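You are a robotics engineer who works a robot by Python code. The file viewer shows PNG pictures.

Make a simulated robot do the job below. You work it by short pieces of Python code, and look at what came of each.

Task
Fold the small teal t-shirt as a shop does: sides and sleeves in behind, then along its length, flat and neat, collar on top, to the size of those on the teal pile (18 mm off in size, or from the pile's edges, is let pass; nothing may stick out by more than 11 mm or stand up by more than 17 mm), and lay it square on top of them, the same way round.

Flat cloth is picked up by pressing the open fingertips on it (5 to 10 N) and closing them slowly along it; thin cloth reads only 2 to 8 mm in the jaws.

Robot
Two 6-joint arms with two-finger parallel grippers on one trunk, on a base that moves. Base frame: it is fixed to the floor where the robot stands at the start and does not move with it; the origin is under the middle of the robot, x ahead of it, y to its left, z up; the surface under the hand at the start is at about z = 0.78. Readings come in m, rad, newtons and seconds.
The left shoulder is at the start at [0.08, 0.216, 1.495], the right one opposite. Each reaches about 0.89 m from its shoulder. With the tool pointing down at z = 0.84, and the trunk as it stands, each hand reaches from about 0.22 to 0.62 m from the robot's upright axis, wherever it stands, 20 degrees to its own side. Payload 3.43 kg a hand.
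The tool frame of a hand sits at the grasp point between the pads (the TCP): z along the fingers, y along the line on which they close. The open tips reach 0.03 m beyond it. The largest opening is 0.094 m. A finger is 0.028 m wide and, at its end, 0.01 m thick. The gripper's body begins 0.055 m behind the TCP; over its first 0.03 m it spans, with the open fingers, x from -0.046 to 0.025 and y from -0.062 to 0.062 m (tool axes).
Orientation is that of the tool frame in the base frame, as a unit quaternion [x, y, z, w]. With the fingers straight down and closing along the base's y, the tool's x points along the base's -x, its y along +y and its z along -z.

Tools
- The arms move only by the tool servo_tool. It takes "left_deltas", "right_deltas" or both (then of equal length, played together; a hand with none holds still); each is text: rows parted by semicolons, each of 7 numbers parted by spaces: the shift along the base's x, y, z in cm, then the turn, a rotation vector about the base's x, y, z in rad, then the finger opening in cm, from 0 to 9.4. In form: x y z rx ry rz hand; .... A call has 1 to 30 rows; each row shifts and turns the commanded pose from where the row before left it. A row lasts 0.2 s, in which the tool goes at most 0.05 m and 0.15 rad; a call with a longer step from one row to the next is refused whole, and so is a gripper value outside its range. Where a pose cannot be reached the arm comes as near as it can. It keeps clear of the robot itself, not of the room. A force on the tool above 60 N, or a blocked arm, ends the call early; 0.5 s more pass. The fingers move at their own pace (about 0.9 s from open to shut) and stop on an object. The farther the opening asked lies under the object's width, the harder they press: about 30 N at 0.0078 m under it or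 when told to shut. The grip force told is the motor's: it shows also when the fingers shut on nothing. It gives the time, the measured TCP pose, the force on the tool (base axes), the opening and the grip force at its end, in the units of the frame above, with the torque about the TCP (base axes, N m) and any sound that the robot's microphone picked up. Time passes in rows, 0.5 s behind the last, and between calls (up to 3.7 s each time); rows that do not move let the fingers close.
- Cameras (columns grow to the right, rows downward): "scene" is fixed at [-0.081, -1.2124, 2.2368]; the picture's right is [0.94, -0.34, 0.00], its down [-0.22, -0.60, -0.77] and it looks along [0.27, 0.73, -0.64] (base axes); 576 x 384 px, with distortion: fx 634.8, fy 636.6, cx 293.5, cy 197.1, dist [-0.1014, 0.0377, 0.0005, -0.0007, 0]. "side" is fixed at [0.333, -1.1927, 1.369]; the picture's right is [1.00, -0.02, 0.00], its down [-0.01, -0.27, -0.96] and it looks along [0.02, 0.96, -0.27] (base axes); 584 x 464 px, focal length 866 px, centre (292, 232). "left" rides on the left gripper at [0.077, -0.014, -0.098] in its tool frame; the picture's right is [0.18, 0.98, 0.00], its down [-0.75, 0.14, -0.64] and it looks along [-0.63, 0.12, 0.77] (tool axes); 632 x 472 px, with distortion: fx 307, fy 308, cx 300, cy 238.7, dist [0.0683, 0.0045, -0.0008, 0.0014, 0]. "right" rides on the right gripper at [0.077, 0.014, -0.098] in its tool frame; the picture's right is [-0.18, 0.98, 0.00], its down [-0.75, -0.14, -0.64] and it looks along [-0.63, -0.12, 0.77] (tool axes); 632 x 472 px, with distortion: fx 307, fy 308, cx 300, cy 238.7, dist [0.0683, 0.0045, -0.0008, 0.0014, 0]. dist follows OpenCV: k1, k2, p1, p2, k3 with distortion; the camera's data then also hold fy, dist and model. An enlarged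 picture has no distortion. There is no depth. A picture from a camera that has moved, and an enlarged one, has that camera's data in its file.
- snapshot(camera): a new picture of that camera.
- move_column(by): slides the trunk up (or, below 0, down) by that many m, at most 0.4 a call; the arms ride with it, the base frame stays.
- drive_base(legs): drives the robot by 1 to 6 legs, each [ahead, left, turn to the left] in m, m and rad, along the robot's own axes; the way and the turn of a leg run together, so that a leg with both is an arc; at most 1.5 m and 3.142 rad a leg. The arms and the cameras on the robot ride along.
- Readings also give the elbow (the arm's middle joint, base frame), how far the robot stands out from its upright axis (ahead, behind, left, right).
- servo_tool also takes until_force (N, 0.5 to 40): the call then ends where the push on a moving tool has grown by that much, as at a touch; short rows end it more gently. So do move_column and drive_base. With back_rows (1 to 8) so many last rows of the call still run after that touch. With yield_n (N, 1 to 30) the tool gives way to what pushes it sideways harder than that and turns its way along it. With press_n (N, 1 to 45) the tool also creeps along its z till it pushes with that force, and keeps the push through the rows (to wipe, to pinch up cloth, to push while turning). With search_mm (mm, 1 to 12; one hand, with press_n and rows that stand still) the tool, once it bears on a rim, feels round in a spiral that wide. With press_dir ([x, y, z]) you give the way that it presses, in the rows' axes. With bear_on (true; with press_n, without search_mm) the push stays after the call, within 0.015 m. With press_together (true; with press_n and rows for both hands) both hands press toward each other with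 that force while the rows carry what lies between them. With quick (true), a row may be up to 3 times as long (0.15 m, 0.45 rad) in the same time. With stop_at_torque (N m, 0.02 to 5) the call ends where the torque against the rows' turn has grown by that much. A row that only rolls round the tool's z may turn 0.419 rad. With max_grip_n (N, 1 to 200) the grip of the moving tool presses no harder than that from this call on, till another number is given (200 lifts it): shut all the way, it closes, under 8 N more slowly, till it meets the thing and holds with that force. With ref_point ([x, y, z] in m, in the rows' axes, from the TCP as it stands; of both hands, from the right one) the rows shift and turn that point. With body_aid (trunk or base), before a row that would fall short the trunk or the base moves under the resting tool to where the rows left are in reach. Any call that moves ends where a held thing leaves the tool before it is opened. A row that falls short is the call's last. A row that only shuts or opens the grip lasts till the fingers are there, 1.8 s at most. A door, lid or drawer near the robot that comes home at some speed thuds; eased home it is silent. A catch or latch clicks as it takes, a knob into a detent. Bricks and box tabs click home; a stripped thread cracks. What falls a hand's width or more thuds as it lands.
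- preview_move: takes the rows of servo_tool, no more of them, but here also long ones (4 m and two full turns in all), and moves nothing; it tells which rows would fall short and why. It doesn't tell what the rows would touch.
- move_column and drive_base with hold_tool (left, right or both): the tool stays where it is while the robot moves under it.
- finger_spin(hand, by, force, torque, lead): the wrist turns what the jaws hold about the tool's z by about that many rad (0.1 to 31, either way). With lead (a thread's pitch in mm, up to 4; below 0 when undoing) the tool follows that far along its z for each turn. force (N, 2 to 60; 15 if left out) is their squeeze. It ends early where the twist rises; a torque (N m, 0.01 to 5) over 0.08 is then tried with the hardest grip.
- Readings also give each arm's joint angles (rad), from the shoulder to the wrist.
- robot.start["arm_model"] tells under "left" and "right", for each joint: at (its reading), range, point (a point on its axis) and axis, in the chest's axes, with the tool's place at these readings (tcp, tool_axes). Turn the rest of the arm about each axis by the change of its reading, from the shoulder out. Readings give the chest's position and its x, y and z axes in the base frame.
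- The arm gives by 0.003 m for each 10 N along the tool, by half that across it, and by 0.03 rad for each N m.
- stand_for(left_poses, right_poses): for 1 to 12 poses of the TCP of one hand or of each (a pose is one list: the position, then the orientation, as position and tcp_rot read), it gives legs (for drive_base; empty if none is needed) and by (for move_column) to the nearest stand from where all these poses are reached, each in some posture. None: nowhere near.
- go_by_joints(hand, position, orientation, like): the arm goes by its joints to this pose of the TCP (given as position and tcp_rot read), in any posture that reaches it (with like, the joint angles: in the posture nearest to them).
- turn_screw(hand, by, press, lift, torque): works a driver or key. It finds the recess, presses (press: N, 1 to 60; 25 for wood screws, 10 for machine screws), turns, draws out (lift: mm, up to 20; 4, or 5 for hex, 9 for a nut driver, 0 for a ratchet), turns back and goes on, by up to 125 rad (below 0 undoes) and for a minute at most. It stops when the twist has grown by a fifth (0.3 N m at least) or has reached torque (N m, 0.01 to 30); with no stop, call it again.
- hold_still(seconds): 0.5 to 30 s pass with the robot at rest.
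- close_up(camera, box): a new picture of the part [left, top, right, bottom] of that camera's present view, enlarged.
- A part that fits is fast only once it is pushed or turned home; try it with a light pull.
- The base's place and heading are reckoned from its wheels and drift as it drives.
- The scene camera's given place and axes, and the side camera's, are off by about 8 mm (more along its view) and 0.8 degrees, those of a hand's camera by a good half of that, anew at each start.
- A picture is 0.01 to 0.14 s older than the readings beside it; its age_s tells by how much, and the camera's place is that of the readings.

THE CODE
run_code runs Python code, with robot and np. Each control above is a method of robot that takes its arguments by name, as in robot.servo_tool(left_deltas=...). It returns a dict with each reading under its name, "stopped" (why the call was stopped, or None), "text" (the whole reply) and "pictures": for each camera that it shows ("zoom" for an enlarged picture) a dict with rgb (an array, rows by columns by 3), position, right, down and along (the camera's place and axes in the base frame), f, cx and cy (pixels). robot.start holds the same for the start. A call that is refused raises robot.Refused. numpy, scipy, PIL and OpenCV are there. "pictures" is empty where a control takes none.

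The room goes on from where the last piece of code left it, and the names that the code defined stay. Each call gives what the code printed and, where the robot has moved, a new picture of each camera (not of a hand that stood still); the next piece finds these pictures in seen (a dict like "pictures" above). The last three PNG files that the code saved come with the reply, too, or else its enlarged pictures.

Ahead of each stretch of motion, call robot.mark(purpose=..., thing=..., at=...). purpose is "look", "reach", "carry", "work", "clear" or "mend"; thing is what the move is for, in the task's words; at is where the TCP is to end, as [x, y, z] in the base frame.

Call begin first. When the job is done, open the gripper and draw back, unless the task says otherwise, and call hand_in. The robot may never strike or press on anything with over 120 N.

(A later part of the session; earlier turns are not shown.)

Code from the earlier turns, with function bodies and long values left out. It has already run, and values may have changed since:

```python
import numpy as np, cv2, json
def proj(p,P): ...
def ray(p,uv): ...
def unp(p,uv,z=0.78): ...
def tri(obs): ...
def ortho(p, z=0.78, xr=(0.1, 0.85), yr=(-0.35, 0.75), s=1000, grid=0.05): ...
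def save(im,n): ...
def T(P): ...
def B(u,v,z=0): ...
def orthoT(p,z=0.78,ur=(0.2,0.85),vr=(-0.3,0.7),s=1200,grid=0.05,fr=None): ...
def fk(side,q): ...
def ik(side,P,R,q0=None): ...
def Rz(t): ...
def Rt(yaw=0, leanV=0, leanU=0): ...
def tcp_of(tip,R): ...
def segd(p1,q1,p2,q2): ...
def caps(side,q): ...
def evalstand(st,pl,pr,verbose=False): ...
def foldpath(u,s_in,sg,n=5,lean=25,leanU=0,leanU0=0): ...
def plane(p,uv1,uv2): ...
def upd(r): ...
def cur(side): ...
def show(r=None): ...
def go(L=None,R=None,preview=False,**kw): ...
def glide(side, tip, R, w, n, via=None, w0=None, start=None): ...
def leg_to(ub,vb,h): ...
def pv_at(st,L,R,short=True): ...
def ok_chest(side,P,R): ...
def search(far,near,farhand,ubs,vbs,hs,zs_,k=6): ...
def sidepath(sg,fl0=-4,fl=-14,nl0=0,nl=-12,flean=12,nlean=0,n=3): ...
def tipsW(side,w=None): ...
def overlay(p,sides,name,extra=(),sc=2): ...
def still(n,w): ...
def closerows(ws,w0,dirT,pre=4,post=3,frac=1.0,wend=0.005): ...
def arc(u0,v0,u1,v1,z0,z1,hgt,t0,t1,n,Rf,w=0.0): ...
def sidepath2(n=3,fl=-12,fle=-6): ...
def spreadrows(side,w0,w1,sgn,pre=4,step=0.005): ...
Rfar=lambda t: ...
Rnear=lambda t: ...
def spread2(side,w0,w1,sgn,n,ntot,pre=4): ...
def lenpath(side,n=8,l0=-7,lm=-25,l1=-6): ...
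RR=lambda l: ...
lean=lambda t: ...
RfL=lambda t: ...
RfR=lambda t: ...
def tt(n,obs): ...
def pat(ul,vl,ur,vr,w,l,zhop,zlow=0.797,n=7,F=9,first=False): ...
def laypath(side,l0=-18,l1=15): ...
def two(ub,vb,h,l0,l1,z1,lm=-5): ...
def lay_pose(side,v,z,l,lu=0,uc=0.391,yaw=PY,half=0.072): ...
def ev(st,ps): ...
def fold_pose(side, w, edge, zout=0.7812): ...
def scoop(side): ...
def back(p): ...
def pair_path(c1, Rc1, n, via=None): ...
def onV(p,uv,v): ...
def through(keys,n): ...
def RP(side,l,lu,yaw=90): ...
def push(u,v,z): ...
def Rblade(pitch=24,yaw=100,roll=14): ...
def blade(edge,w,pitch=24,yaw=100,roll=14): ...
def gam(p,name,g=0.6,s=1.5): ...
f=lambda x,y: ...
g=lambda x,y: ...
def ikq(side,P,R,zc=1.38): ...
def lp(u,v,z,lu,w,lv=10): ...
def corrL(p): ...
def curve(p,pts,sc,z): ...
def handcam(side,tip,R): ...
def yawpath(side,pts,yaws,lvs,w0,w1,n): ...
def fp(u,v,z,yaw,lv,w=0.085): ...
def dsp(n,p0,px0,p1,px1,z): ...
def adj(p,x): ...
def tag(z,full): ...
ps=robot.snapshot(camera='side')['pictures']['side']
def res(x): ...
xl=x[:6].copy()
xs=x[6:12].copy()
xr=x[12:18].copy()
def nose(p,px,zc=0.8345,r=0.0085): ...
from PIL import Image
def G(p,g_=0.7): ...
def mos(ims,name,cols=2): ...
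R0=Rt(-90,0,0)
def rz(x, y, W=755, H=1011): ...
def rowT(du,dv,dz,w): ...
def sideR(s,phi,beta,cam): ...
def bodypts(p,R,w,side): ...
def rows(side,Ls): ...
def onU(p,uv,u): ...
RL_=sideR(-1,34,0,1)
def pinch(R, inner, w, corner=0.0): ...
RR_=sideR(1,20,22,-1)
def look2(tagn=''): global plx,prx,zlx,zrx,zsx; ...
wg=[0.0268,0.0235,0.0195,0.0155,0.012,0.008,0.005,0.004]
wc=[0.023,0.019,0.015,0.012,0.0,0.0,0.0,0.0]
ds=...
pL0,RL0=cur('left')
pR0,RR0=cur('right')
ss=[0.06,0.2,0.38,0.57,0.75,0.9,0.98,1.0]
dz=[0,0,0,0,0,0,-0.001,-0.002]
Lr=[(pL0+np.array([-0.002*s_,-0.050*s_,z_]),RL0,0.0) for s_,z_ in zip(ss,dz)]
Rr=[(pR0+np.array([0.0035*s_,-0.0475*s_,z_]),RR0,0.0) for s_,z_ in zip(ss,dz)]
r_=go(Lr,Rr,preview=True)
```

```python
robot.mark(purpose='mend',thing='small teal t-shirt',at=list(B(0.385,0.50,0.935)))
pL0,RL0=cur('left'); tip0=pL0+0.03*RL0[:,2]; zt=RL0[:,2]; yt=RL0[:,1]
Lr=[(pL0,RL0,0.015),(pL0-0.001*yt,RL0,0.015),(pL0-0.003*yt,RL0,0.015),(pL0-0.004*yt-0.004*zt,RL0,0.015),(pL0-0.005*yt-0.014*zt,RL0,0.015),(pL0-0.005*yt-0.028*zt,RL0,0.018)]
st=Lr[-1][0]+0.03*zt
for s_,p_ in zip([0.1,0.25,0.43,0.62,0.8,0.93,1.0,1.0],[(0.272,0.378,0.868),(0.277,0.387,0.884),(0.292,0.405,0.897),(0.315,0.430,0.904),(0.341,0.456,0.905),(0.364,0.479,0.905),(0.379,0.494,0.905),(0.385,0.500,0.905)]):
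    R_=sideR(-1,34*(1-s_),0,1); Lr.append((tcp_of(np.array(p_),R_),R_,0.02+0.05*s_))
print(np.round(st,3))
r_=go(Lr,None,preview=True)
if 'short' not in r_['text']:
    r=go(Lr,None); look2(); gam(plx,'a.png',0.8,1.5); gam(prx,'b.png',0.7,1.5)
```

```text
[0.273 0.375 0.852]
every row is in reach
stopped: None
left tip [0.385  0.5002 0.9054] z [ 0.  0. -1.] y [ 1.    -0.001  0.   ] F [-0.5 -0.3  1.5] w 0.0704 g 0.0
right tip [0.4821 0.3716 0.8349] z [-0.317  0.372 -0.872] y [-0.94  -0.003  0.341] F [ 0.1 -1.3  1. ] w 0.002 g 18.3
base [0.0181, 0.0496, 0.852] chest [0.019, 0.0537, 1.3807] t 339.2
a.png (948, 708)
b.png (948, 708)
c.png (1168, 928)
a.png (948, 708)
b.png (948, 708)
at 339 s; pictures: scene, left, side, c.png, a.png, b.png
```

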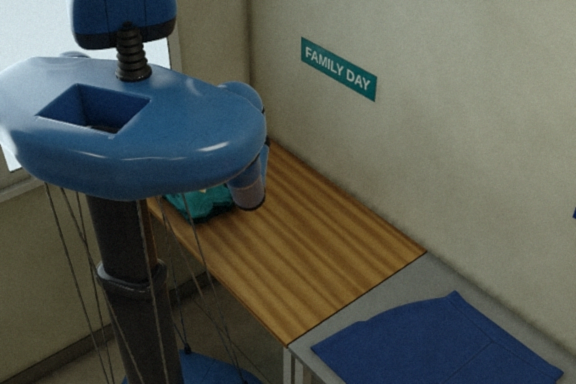

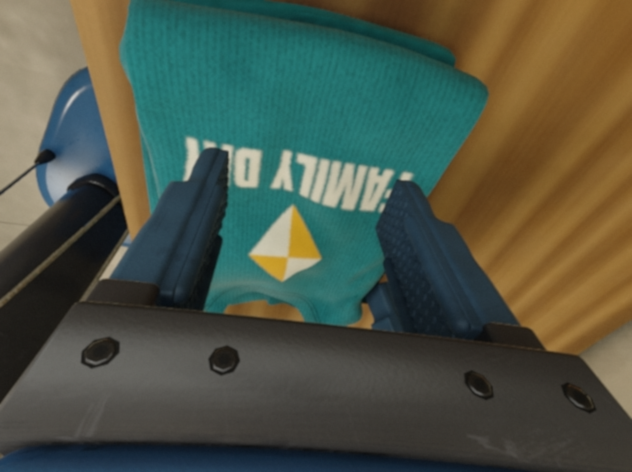

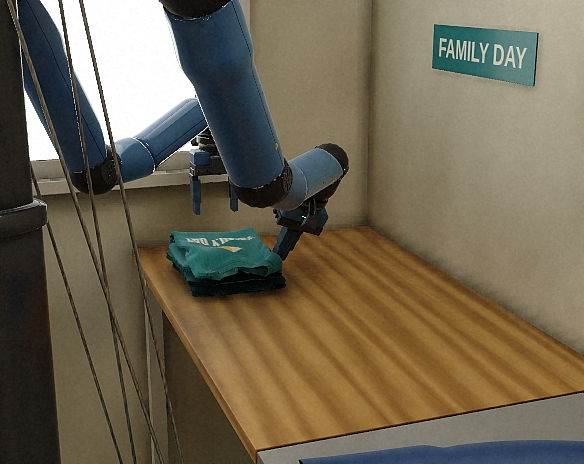

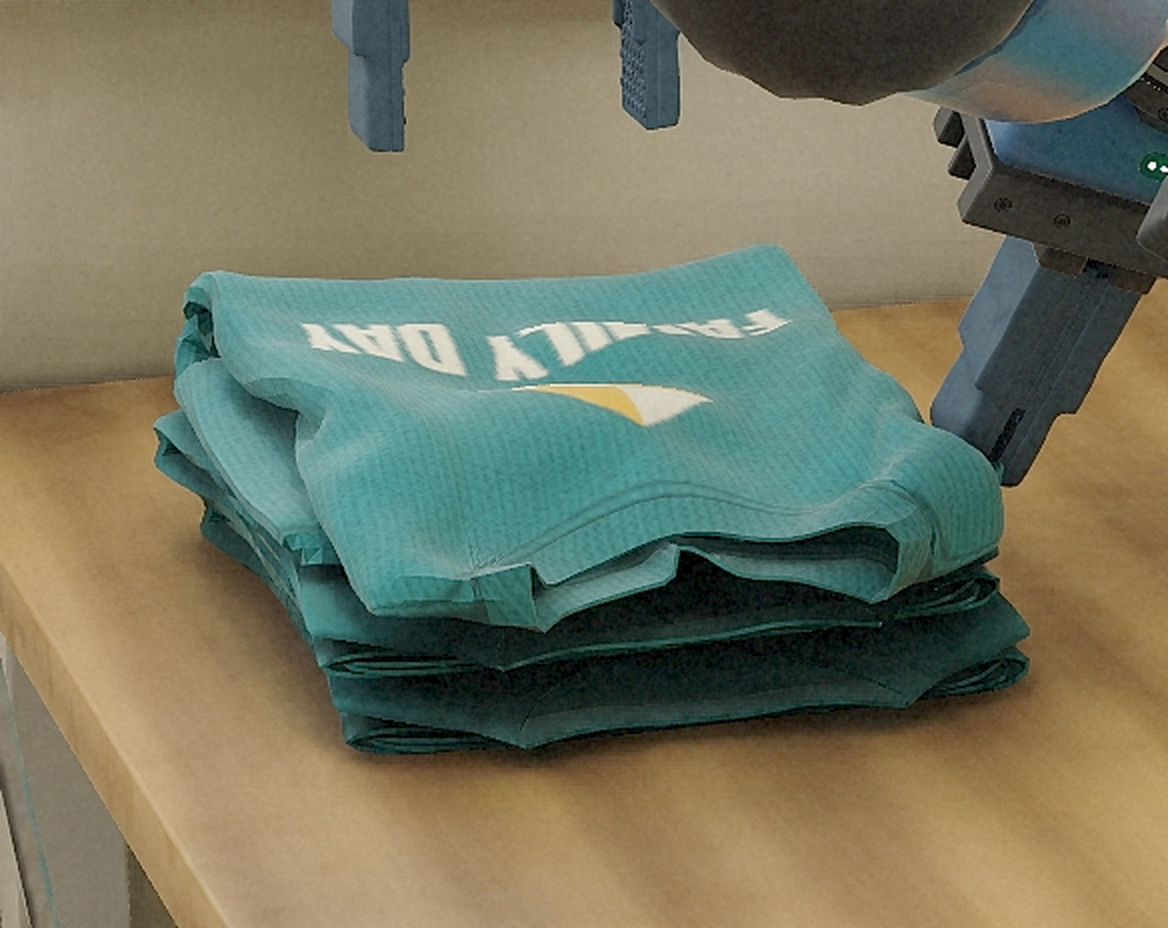

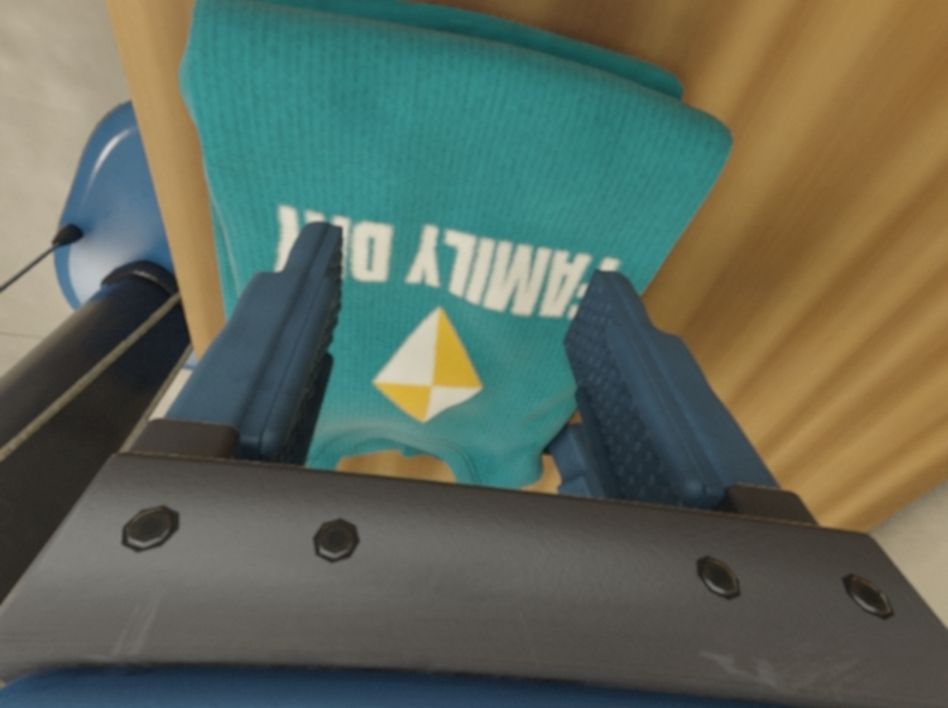

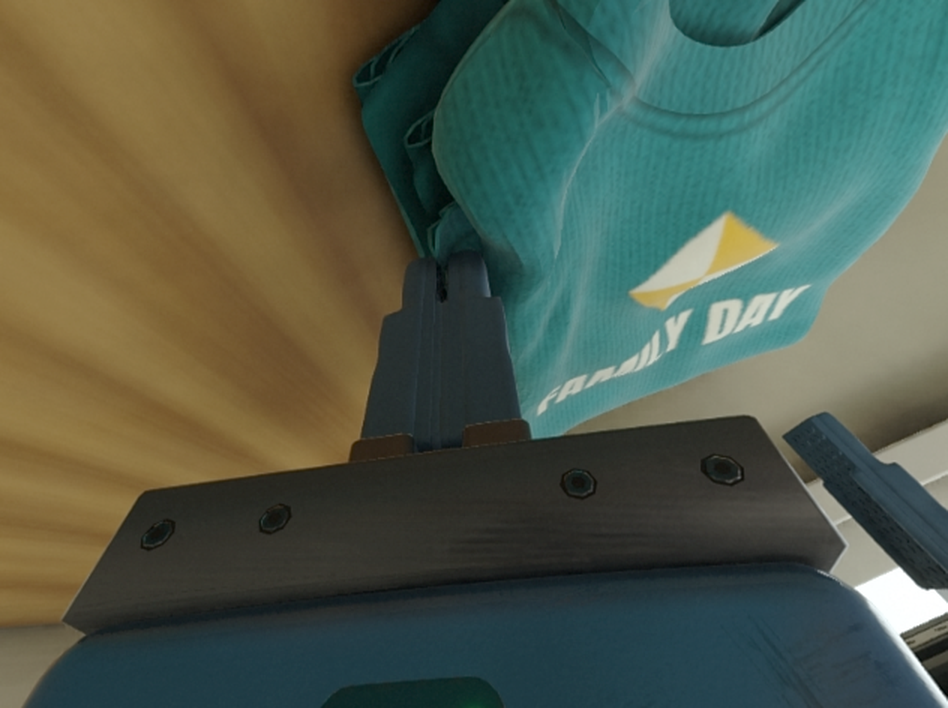

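```python
def cal():
    global LX,RX,SX,ZL,ZR
    LX=adj(plx,xl); RX=adj(prx,xr); SX=adj(tag(zsx,ps),xs); ZL=adj(tag(zlx,plx),xl); ZR=adj(tag(zrx,prx),xr)
cal()
tt('far corner top',[(LX,f(728,140)),(SX,g(775,245))])
tt('near corner top',[(LX,f(182,70)),(SX,g(205,272))])
tt('Y foot',[(LX,f(280,205)),(SX,g(303,323)),(RX,f(812,285))])
tt('F foot',[(SX,g(746,311)),(RX,f(538,416))])
tt('dia right',[(LX,f(484,387)),(SX,g(711,399)),(RX,f(629,294))])
tt('dia top',[(LX,f(425,424)),(SX,g(643,426)),(RX,f(730,210))])
tt('dia left',[(LX,f(373,383)),(RX,f(781,243))])
for n_,uv,z in [('near tip',(545,630),0.826),('far tip',(883,602),0.826),('near sh',(372,610),0.828),('near hem',(300,562),0.826),('pile near tip',(502,668),0.811),('pile far tip',(880,626),0.8104),('arch',(682,548),0.84)]:
    print(n_,np.round(T(unp(SX,g(*uv),z)),4))
for n_,uv in [('nose',(250,2)),('nose',(440,28)),('nose',(600,70)),('nose',(700,110))]:
    print(n_,[np.round(T(unp(LX,f(*uv),z)),4)[:2].tolist() for z in (0.84,0.855)])
for n_,uv in [('pile nose',(480,14)),('pile nose',(600,48)),('pile corner',(680,78))]:
    print(n_,[np.round(T(unp(LX,f(*uv),z)),4)[:2].tolist() for z in (0.812,)])
```

```text
far corner top [0.4763 0.5395 0.8516] [0.002 0.002]
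near corner top [0.2997 0.5314 0.8643] [0.0012 0.0012]
Y foot [0.3147 0.483  0.8542] [0.0091 0.007  0.0114]
F foot [0.4568 0.4997 0.8445] [0.0004 0.0004]
dia right [0.4182 0.4067 0.8477] [0.0006 0.001  0.0012]
dia top [0.3903 0.3765 0.8515] [0.0012 0.0012 0.0013]
dia left [0.3602 0.4068 0.8552] [0.0005 0.0005]
near tip [0.3392 0.2952 0.826 ]
far tip [0.4299 0.2863 0.826 ]
near sh [0.2988 0.3207 0.828 ]
near hem [0.2911 0.3718 0.826 ]
pile near tip [0.3313 0.3111 0.811 ]
pile far tip [0.4368 0.3105 0.8104]
arch [0.3807 0.3078 0.84  ]
nose [[0.3118, 0.5484], [0.3165, 0.5502]]
nose [[0.3708, 0.5534], [0.3707, 0.5548]]
nose [[0.4262, 0.5514], [0.4217, 0.5529]]
nose [[0.4656, 0.5454], [0.458, 0.5474]]
pile nose [[0.3847, 0.5572]]
pile nose [[0.4318, 0.5549]]
pile corner [[0.4664, 0.5505]]
at 339 s; pictures: none, as the robot has not moved
```

```python
robot.mark(purpose='mend',thing='small teal t-shirt',at=list(B(0.386,0.549,0.870)))
pts=[(0.385,0.502,0.896),(0.386,0.507,0.879),(0.386,0.511,0.862),(0.386,0.513,0.850),(0.386,0.514,0.843),(0.386,0.517,0.8405),(0.386,0.522,0.840),(0.386,0.528,0.840),(0.386,0.532,0.840)]
Lr=[(tcp_of(np.array(p_),R0),R0,0.094) for p_ in pts]
r=go(Lr,None); look2(); gam(plx,'a.png',0.8,1.5); gam(prx,'b.png',0.7,1.5)
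```

```text
stopped: None
left tip [0.3861 0.5312 0.8398] z [ 0.  0. -1.] y [ 1.    -0.001  0.   ] F [-1.1  0.8  1.1] w 0.0936 g 0.0
right tip [0.4821 0.3716 0.8348] z [-0.317  0.372 -0.872] y [-0.94  -0.003  0.341] F [-0.1 -1.1  1.1] w 0.002 g 17.8
base [0.0181, 0.0496, 0.852] chest [0.0191, 0.0537, 1.3807] t 341.3
a.png (948, 708)
b.png (948, 708)
c.png (1168, 928)
a.png (948, 708)
b.png (948, 708)
at 341 s; pictures: scene, left, side, c.png, a.png, b.png
```

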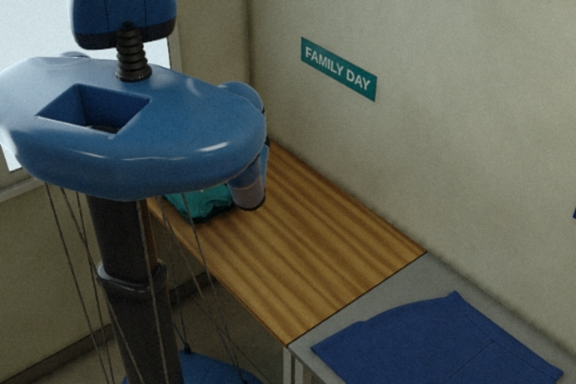

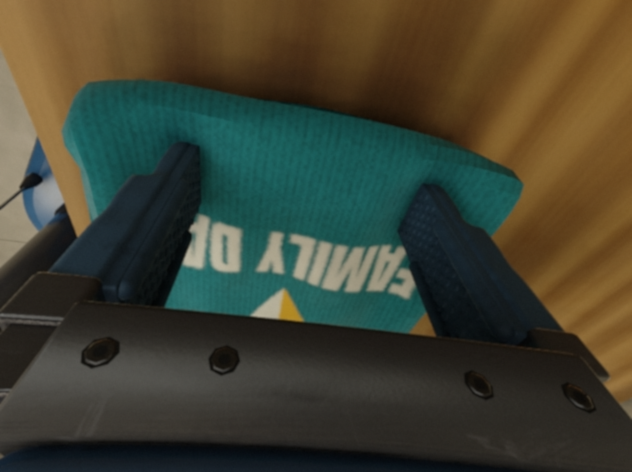

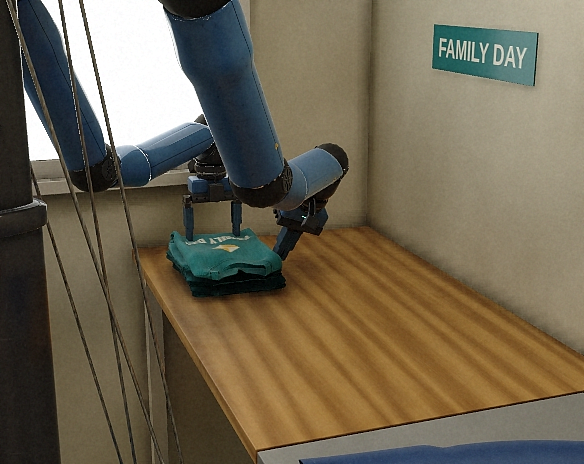

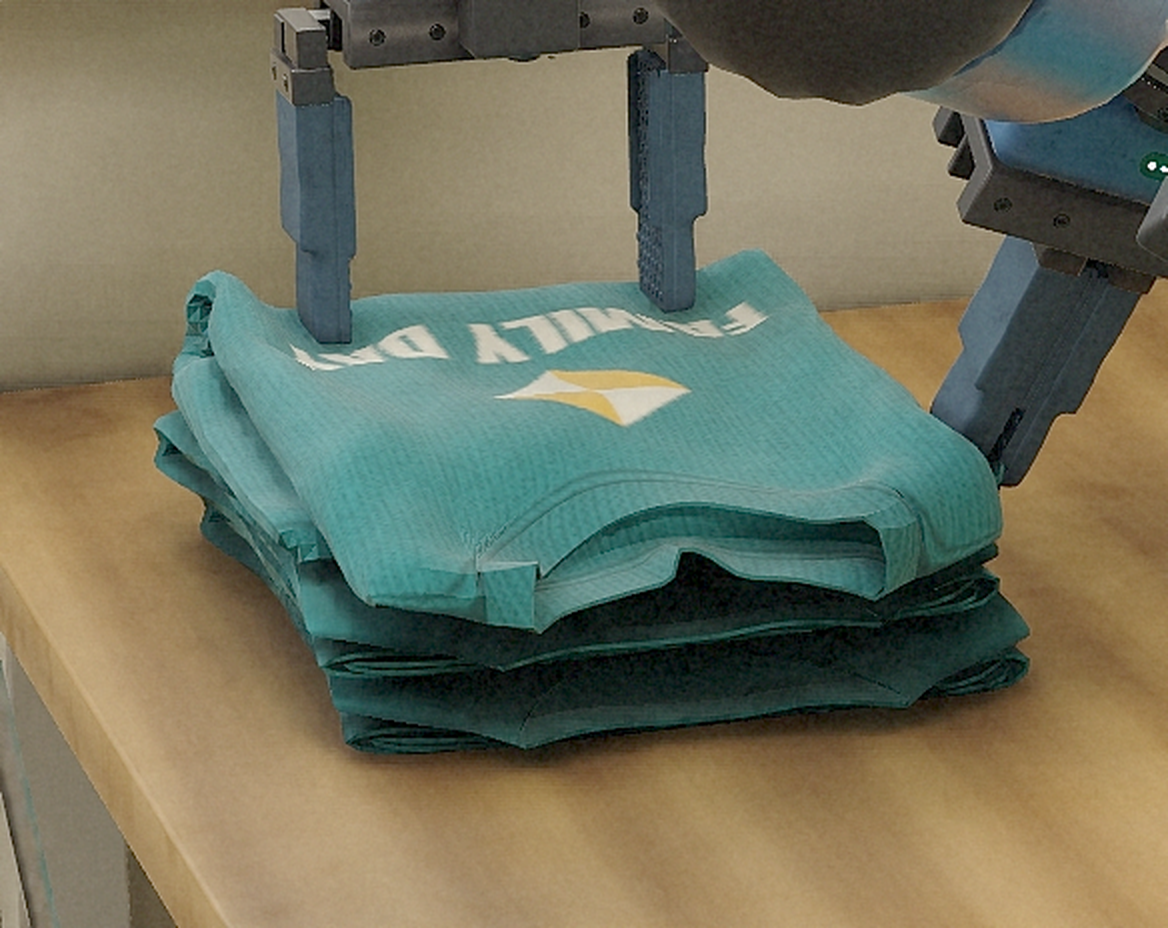

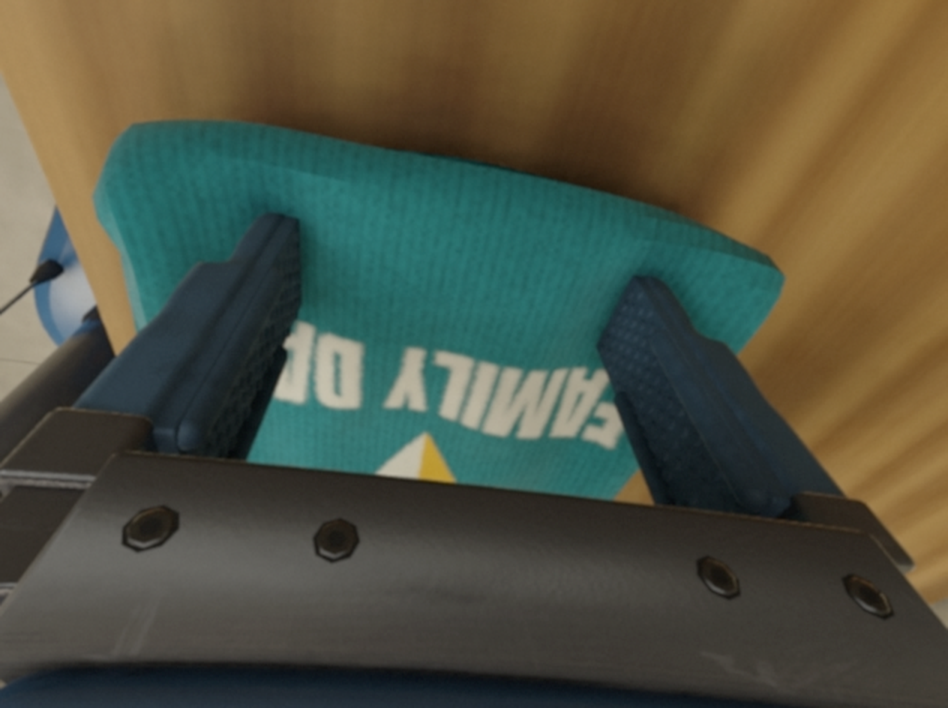

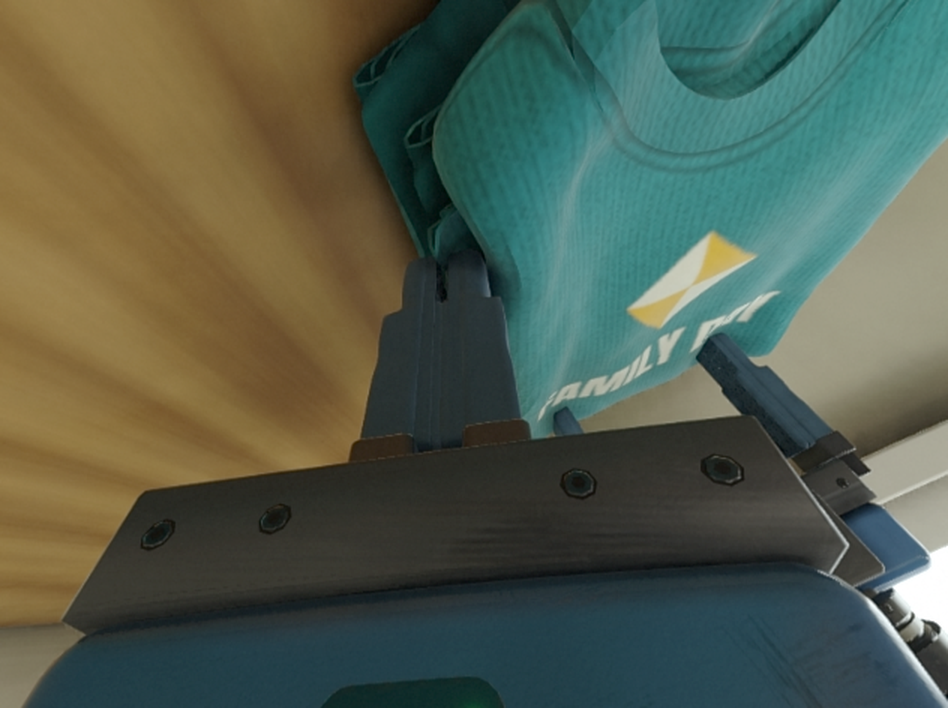

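```python
cal()
tt('dia right',[(SX,g(692,393)),(RX,f(627,310))]); tt('dia top',[(SX,g(626,427)),(RX,f(714,232))]); tt('dia left',[(SX,g(494,397)),(RX,f(757,257))])
for n_,uv,z in [('near tip',(540,632),0.826),('far tip',(878,597),0.826),('near sh',(368,602),0.828),('near hem',(300,562),0.826)]:
    print(n_,np.round(T(unp(SX,g(*uv),z)),4))
for n_,uv in [('nose',(140,123)),('nose',(300,130)),('nose',(480,165)),('nose',(680,215)),('nose',(778,265)),('D foot',(361,343)),('A foot',(575,372))]:
    print(n_,[np.round(T(unp(LX,f(*uv),z)),4)[:2].tolist() for z in (0.835,0.845)])
pts=[(0.386,0.535,0.8398),(0.386,0.540,0.8395),(0.386,0.545,0.839),(0.386,0.548,0.8385)]
Lr=[(tcp_of(np.array(p_),R0),R0,0.094) for p_ in pts]
r=go(Lr,None); look2(); gam(plx,'a.png',0.8,1.5); gam(prx,'b.png',0.7,1.5)
```

```text
dia right [0.4163 0.4187 0.847 ] [0.0002 0.0002]
dia top [0.3885 0.389  0.8485] [0.0004 0.0004]
dia left [0.359  0.4207 0.8508] [0.0007 0.0007]
near tip [0.3375 0.2941 0.826 ]
far tip [0.4299 0.2906 0.826 ]
near sh [0.2993 0.3274 0.828 ]
near hem [0.2911 0.3718 0.826 ]
nose [[0.3036, 0.558], [0.309, 0.5615]]
nose [[0.3409, 0.5642], [0.3433, 0.5672]]
nose [[0.3866, 0.5642], [0.3854, 0.5672]]
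nose [[0.4443, 0.5601], [0.4385, 0.5635]]
nose [[0.4798, 0.5502], [0.4711, 0.5543]]
D foot [[0.3589, 0.4997], [0.3599, 0.5078]]
A foot [[0.4363, 0.4996], [0.4312, 0.5077]]
stopped: None
left tip [0.3862 0.5484 0.8381] z [ 0.  0. -1.] y [ 1.    -0.001  0.   ] F [-0.7 -0.7  1.1] w 0.0936 g 0.0
right tip [0.4821 0.3716 0.8348] z [-0.317  0.372 -0.872] y [-0.94  -0.003  0.341] F [-0.  -1.4  1. ] w 0.002 g 18.2
base [0.0181, 0.0496, 0.852] chest [0.0191, 0.0537, 1.3807] t 342.4
a.png (948, 708)
b.png (948, 708)
c.png (1168, 928)
a.png (948, 708)
b.png (948, 708)
at 342 s; pictures: scene, left, side, c.png, a.png, b.png
```

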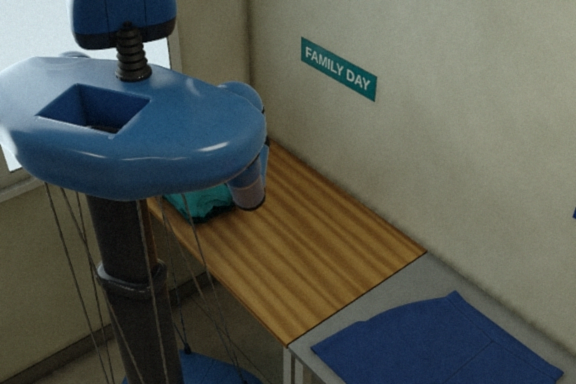

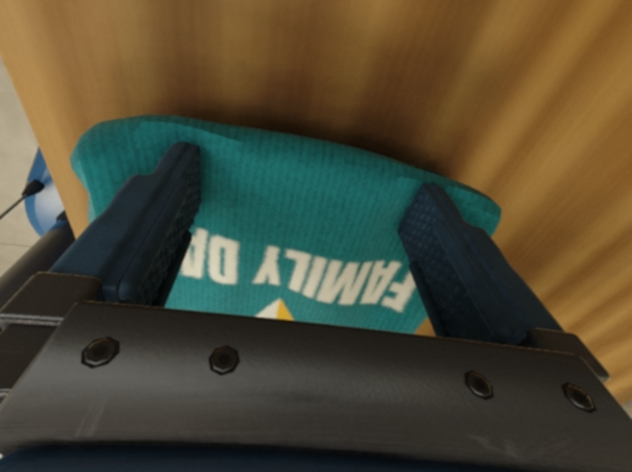

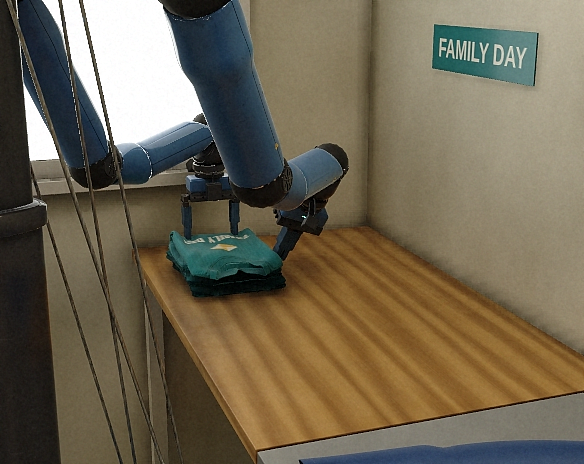

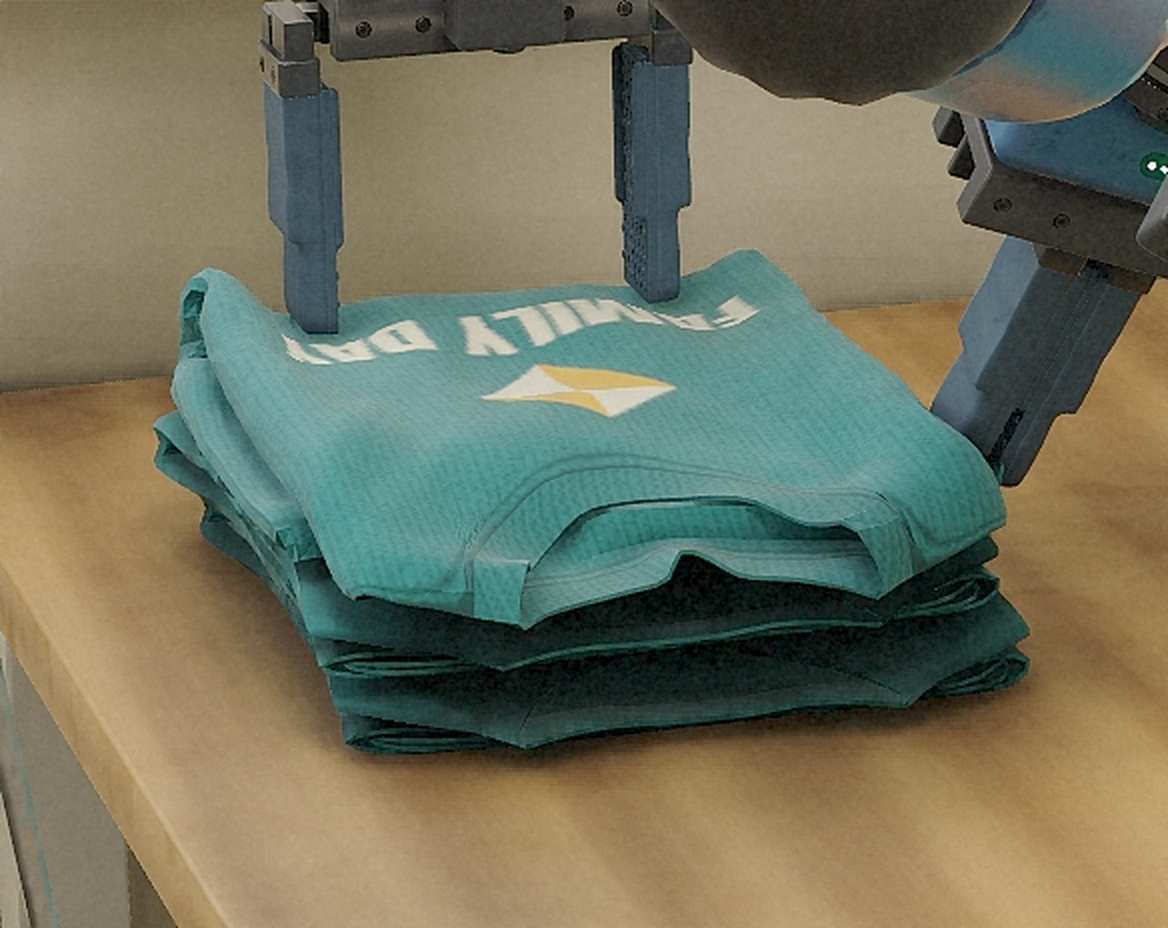

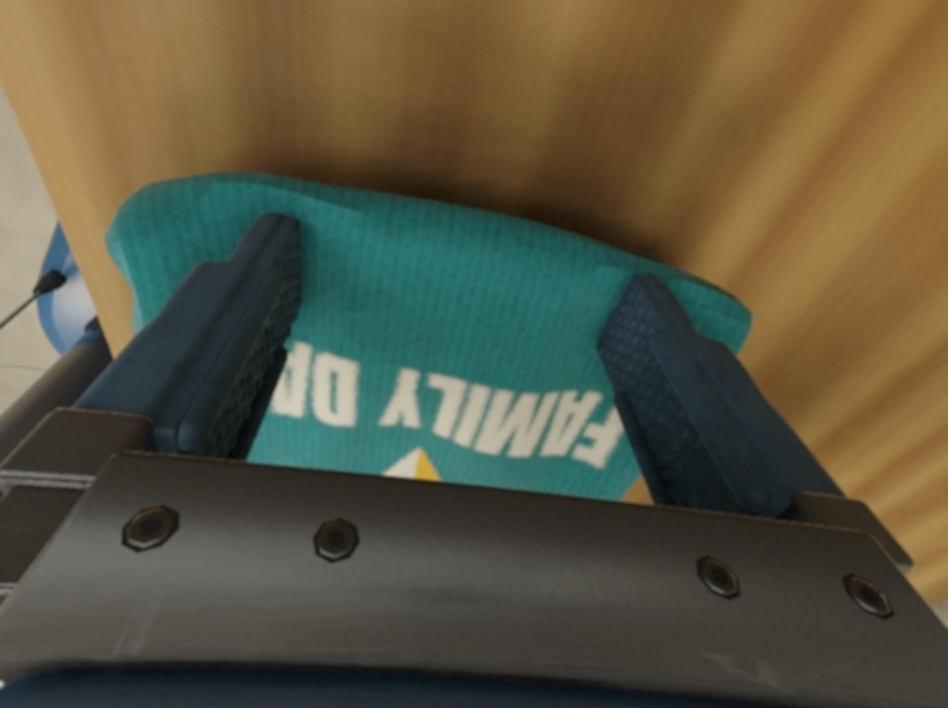

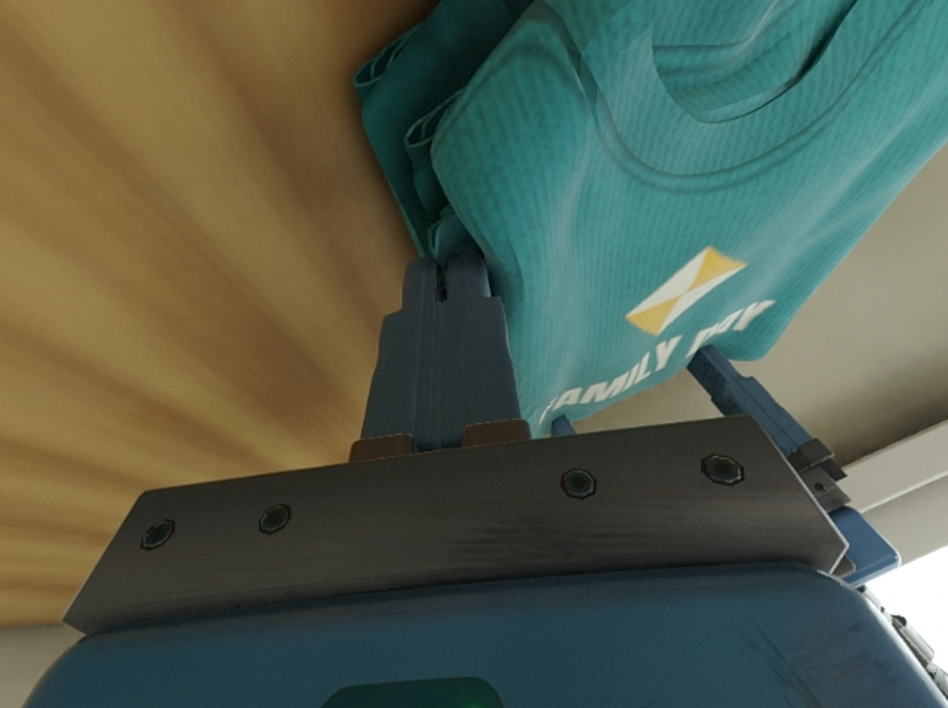

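```python
robot.mark(purpose='mend',thing='small teal t-shirt',at=list(B(0.34,0.51,0.93)))
Lr=[]
for p_,ph_,w_ in [((0.386,0.548,0.846),0,0.094),((0.386,0.547,0.862),0,0.094),((0.383,0.543,0.881),0,0.088),((0.372,0.533,0.896),1,0.074),((0.356,0.520,0.902),3,0.06),((0.342,0.510,0.902),6,0.05)]:
    R_=sideR(-1,ph_,0,1); Lr.append((tcp_of(np.array(p_),R_),R_,w_))
r=go(Lr,None); look2(); gam(plx,'a.png',0.8,1.5); gam(prx,'b.png',0.7,1.5)
acc=[robot.close_up(camera='side',box=[190,255,285,300])['pictures']['zoom']['rgb'].astype(float) for _ in range(6)]
im=np.clip(np.mean(acc,0)/255*2.5,0,1)**0.6; Image.fromarray((im*255).astype(np.uint8)).resize((1168,928),Image.LANCZOS).save('b.png')
```

```text
stopped: None
left tip [0.3416 0.5103 0.9023] z [ 0.104 -0.004 -0.995] y [ 0.995 -0.     0.104] F [-1.7  2.7 -0.3] w 0.0576 g 0.1
right tip [0.4823 0.3716 0.8347] z [-0.317  0.372 -0.872] y [-0.94  -0.003  0.341] F [ 0.1 -1.2  0.8] w 0.002 g 18.6
base [0.0181, 0.0496, 0.852] chest [0.0194, 0.0539, 1.3807] t 344.4
a.png (948, 708)
b.png (948, 708)
c.png (1168, 928)
a.png (948, 708)
b.png (948, 708)
at 344 s; pictures: scene, left, side, c.png, a.png, b.png
```

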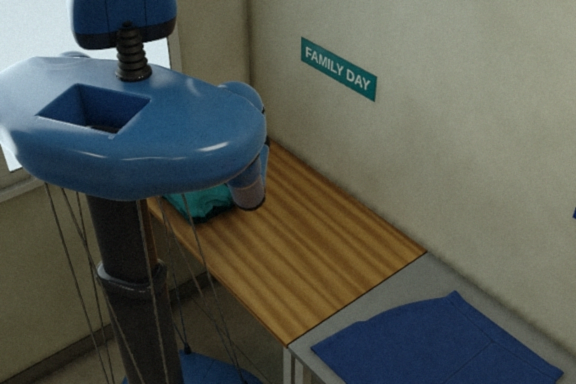

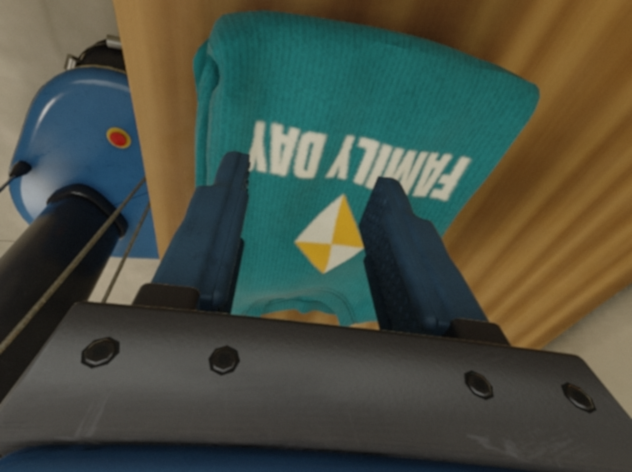

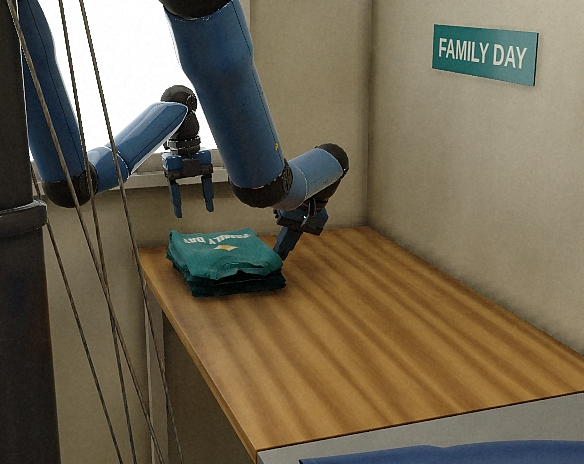

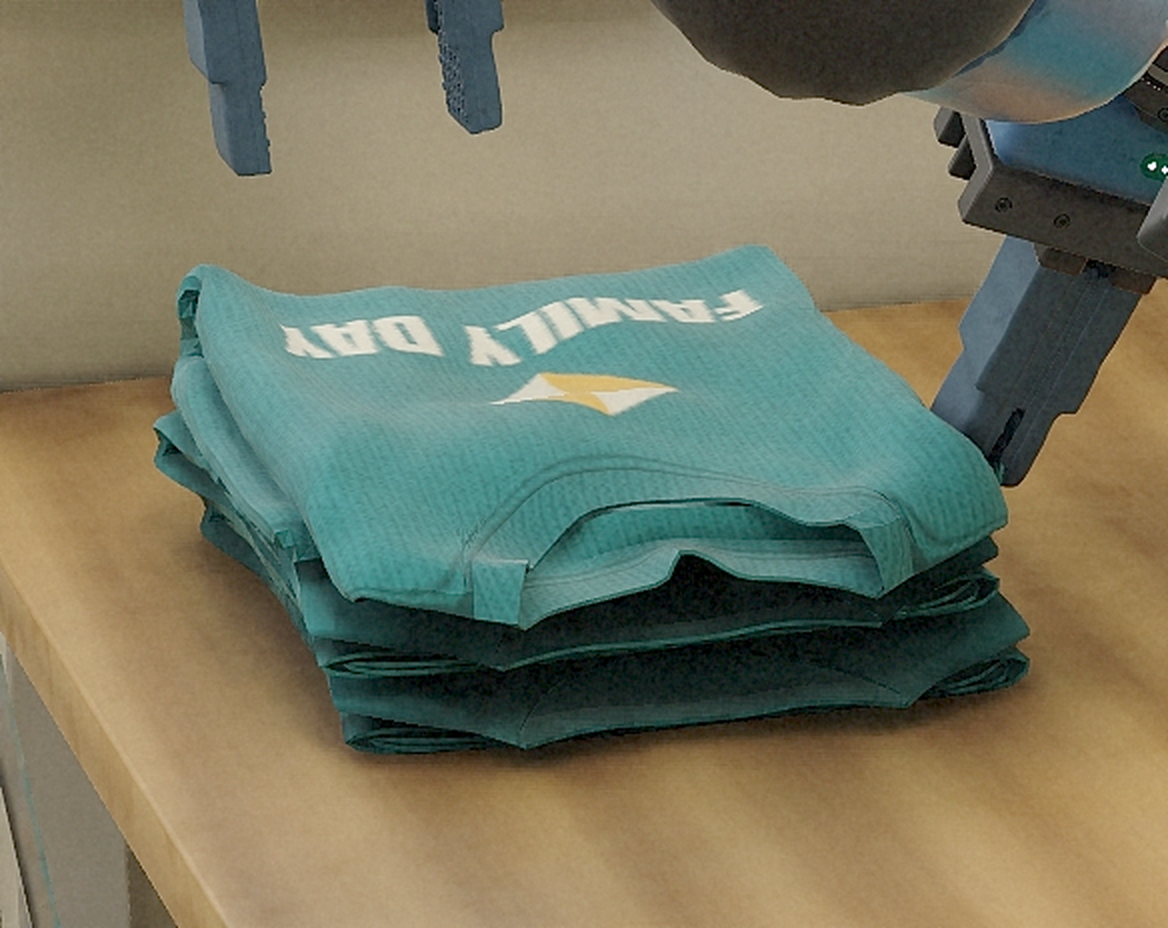

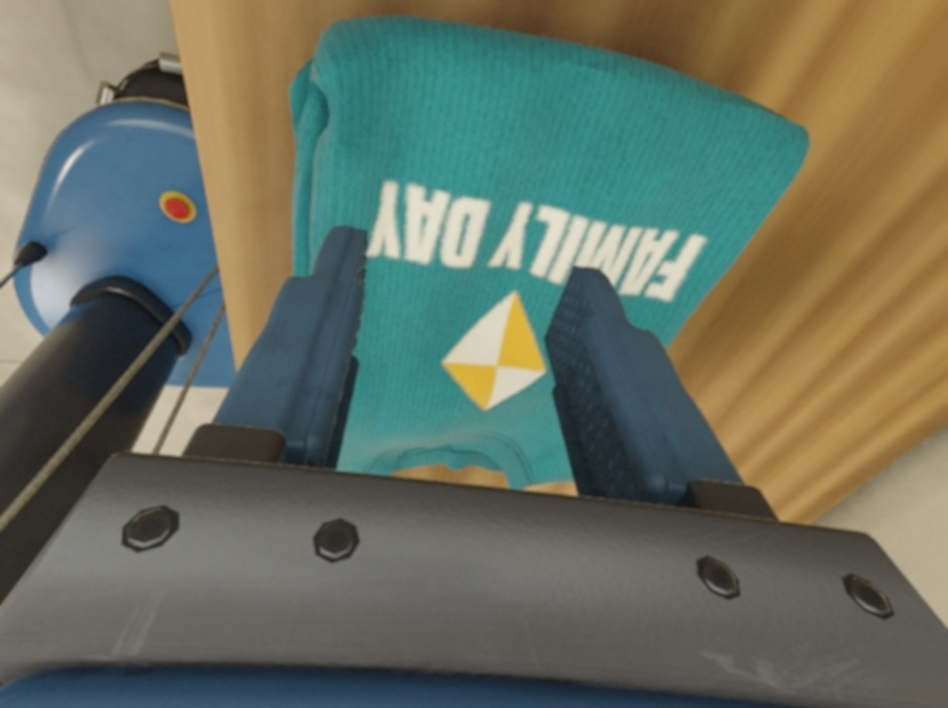

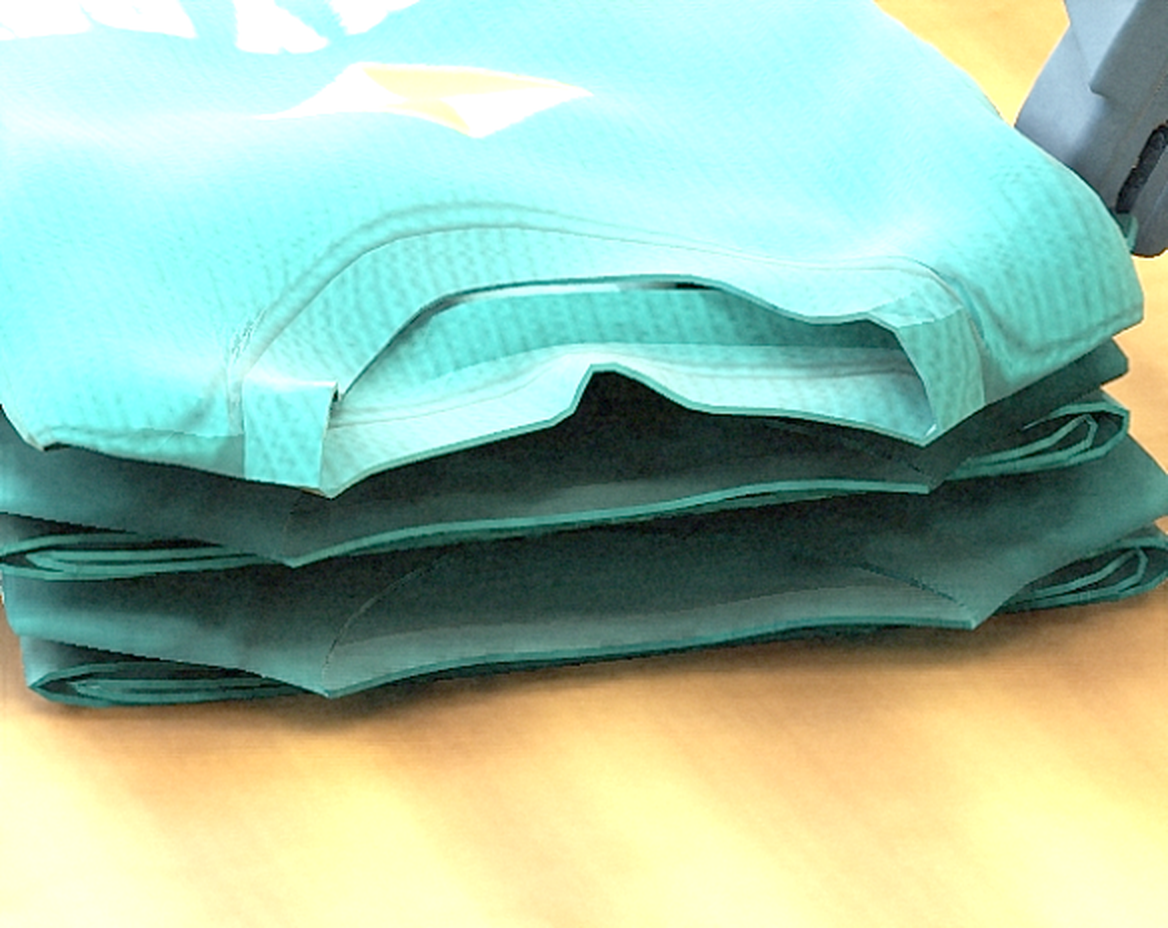

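```python
cal()
tt('dia right',[(LX,f(547,372)),(SX,g(679,389))]); tt('dia top',[(LX,f(486,411)),(SX,g(610,415))]); tt('Y foot',[(LX,f(383,180)),(SX,g(283,328))]); tt('F foot',[(LX,f(708,235)),(SX,g(722,296))])
tt('D foot',[(LX,f(492,201)),(SX,g(422,316))])
tt('near corner top',[(LX,f(322,85)),(SX,g(200,266))]); tt('far corner top',[(LX,f(805,140)),(SX,g(757,247))])
for n_,uv in [('nose',(335,22)),('nose',(400,16)),('nose',(520,33)),('nose',(650,62)),('nose',(750,100)),('nose',(805,128)),('near low corner',(292,85)),('near bot edge',(296,150)),('near bot edge',(293,265)),('far edge',(760,230)),('far edge',(680,330))]:
    print(n_,[np.round(T(unp(LX,f(*uv),z)),4)[:2].tolist() for z in (0.83,0.84)])
for n_,uv in [('near tip',(527,629)),('far tip',(882,597)),('near sh',(356,599)),('far sh',(1005,525)),('near hem',(298,560)),('hem top',(285,535))]:
    print(n_,[np.round(T(unp(SX,g(*uv),z)),4)[:2].tolist() for z in (0.822,0.826,0.83,0.836)])
zs19=robot.close_up(camera='side',box=[160,232,220,282])['pictures']['zoom']; gam(zs19,'c.png',0.6,2)
zc17=robot.close_up(camera='scene',box=[150,165,246,235])['pictures']['zoom']; gam(zc17,'b.png',0.7,1.5)
```

```text
dia right [0.4145 0.4277 0.8456] [0.0005 0.0005]
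dia top [0.3864 0.3995 0.8494] [0.0003 0.0003]
Y foot [0.3199 0.518  0.8484] [0.0006 0.0006]
F foot [0.4548 0.513  0.8475] [0.0019 0.0019]
D foot [0.3615 0.5159 0.8483] [0.0003 0.0003]
near corner top [0.301  0.5468 0.8614] [0.0015 0.0015]
far corner top [0.4744 0.5509 0.8479] [0.0019 0.0019]
nose [[0.301, 0.5582], [0.3017, 0.5594]]
nose [[0.3214, 0.5634], [0.321, 0.5644]]
nose [[0.3618, 0.5657], [0.3593, 0.5665]]
nose [[0.411, 0.5646], [0.4059, 0.5655]]
nose [[0.4559, 0.5584], [0.4484, 0.5596]]
nose [[0.4848, 0.552], [0.4758, 0.5536]]
near low corner [[0.2867, 0.5384], [0.2881, 0.5407]]
near bot edge [[0.2869, 0.5175], [0.2883, 0.5208]]
near bot edge [[0.2835, 0.4682], [0.2851, 0.4742]]
far edge [[0.4953, 0.5104], [0.4858, 0.5141]]
far edge [[0.4881, 0.4511], [0.4789, 0.458]]
near tip [[0.3378, 0.3086], [0.3349, 0.2976], [0.3321, 0.2865], [0.3278, 0.2699]]
far tip [[0.4344, 0.3013], [0.4309, 0.2902], [0.4273, 0.2792], [0.422, 0.2627]]
near sh [[0.3008, 0.3479], [0.2982, 0.3366], [0.2956, 0.3252], [0.2917, 0.3081]]
far sh [[0.4857, 0.3479], [0.4818, 0.3366], [0.4778, 0.3252], [0.472, 0.3082]]
near hem [[0.2935, 0.3853], [0.291, 0.3737], [0.2884, 0.362], [0.2846, 0.3446]]
hem top [[0.295, 0.4077], [0.2924, 0.3959], [0.2899, 0.3841], [0.2861, 0.3664]]
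c.png (1168, 928)
b.png (864, 576)
at 344 s; pictures: c.png, b.png
```

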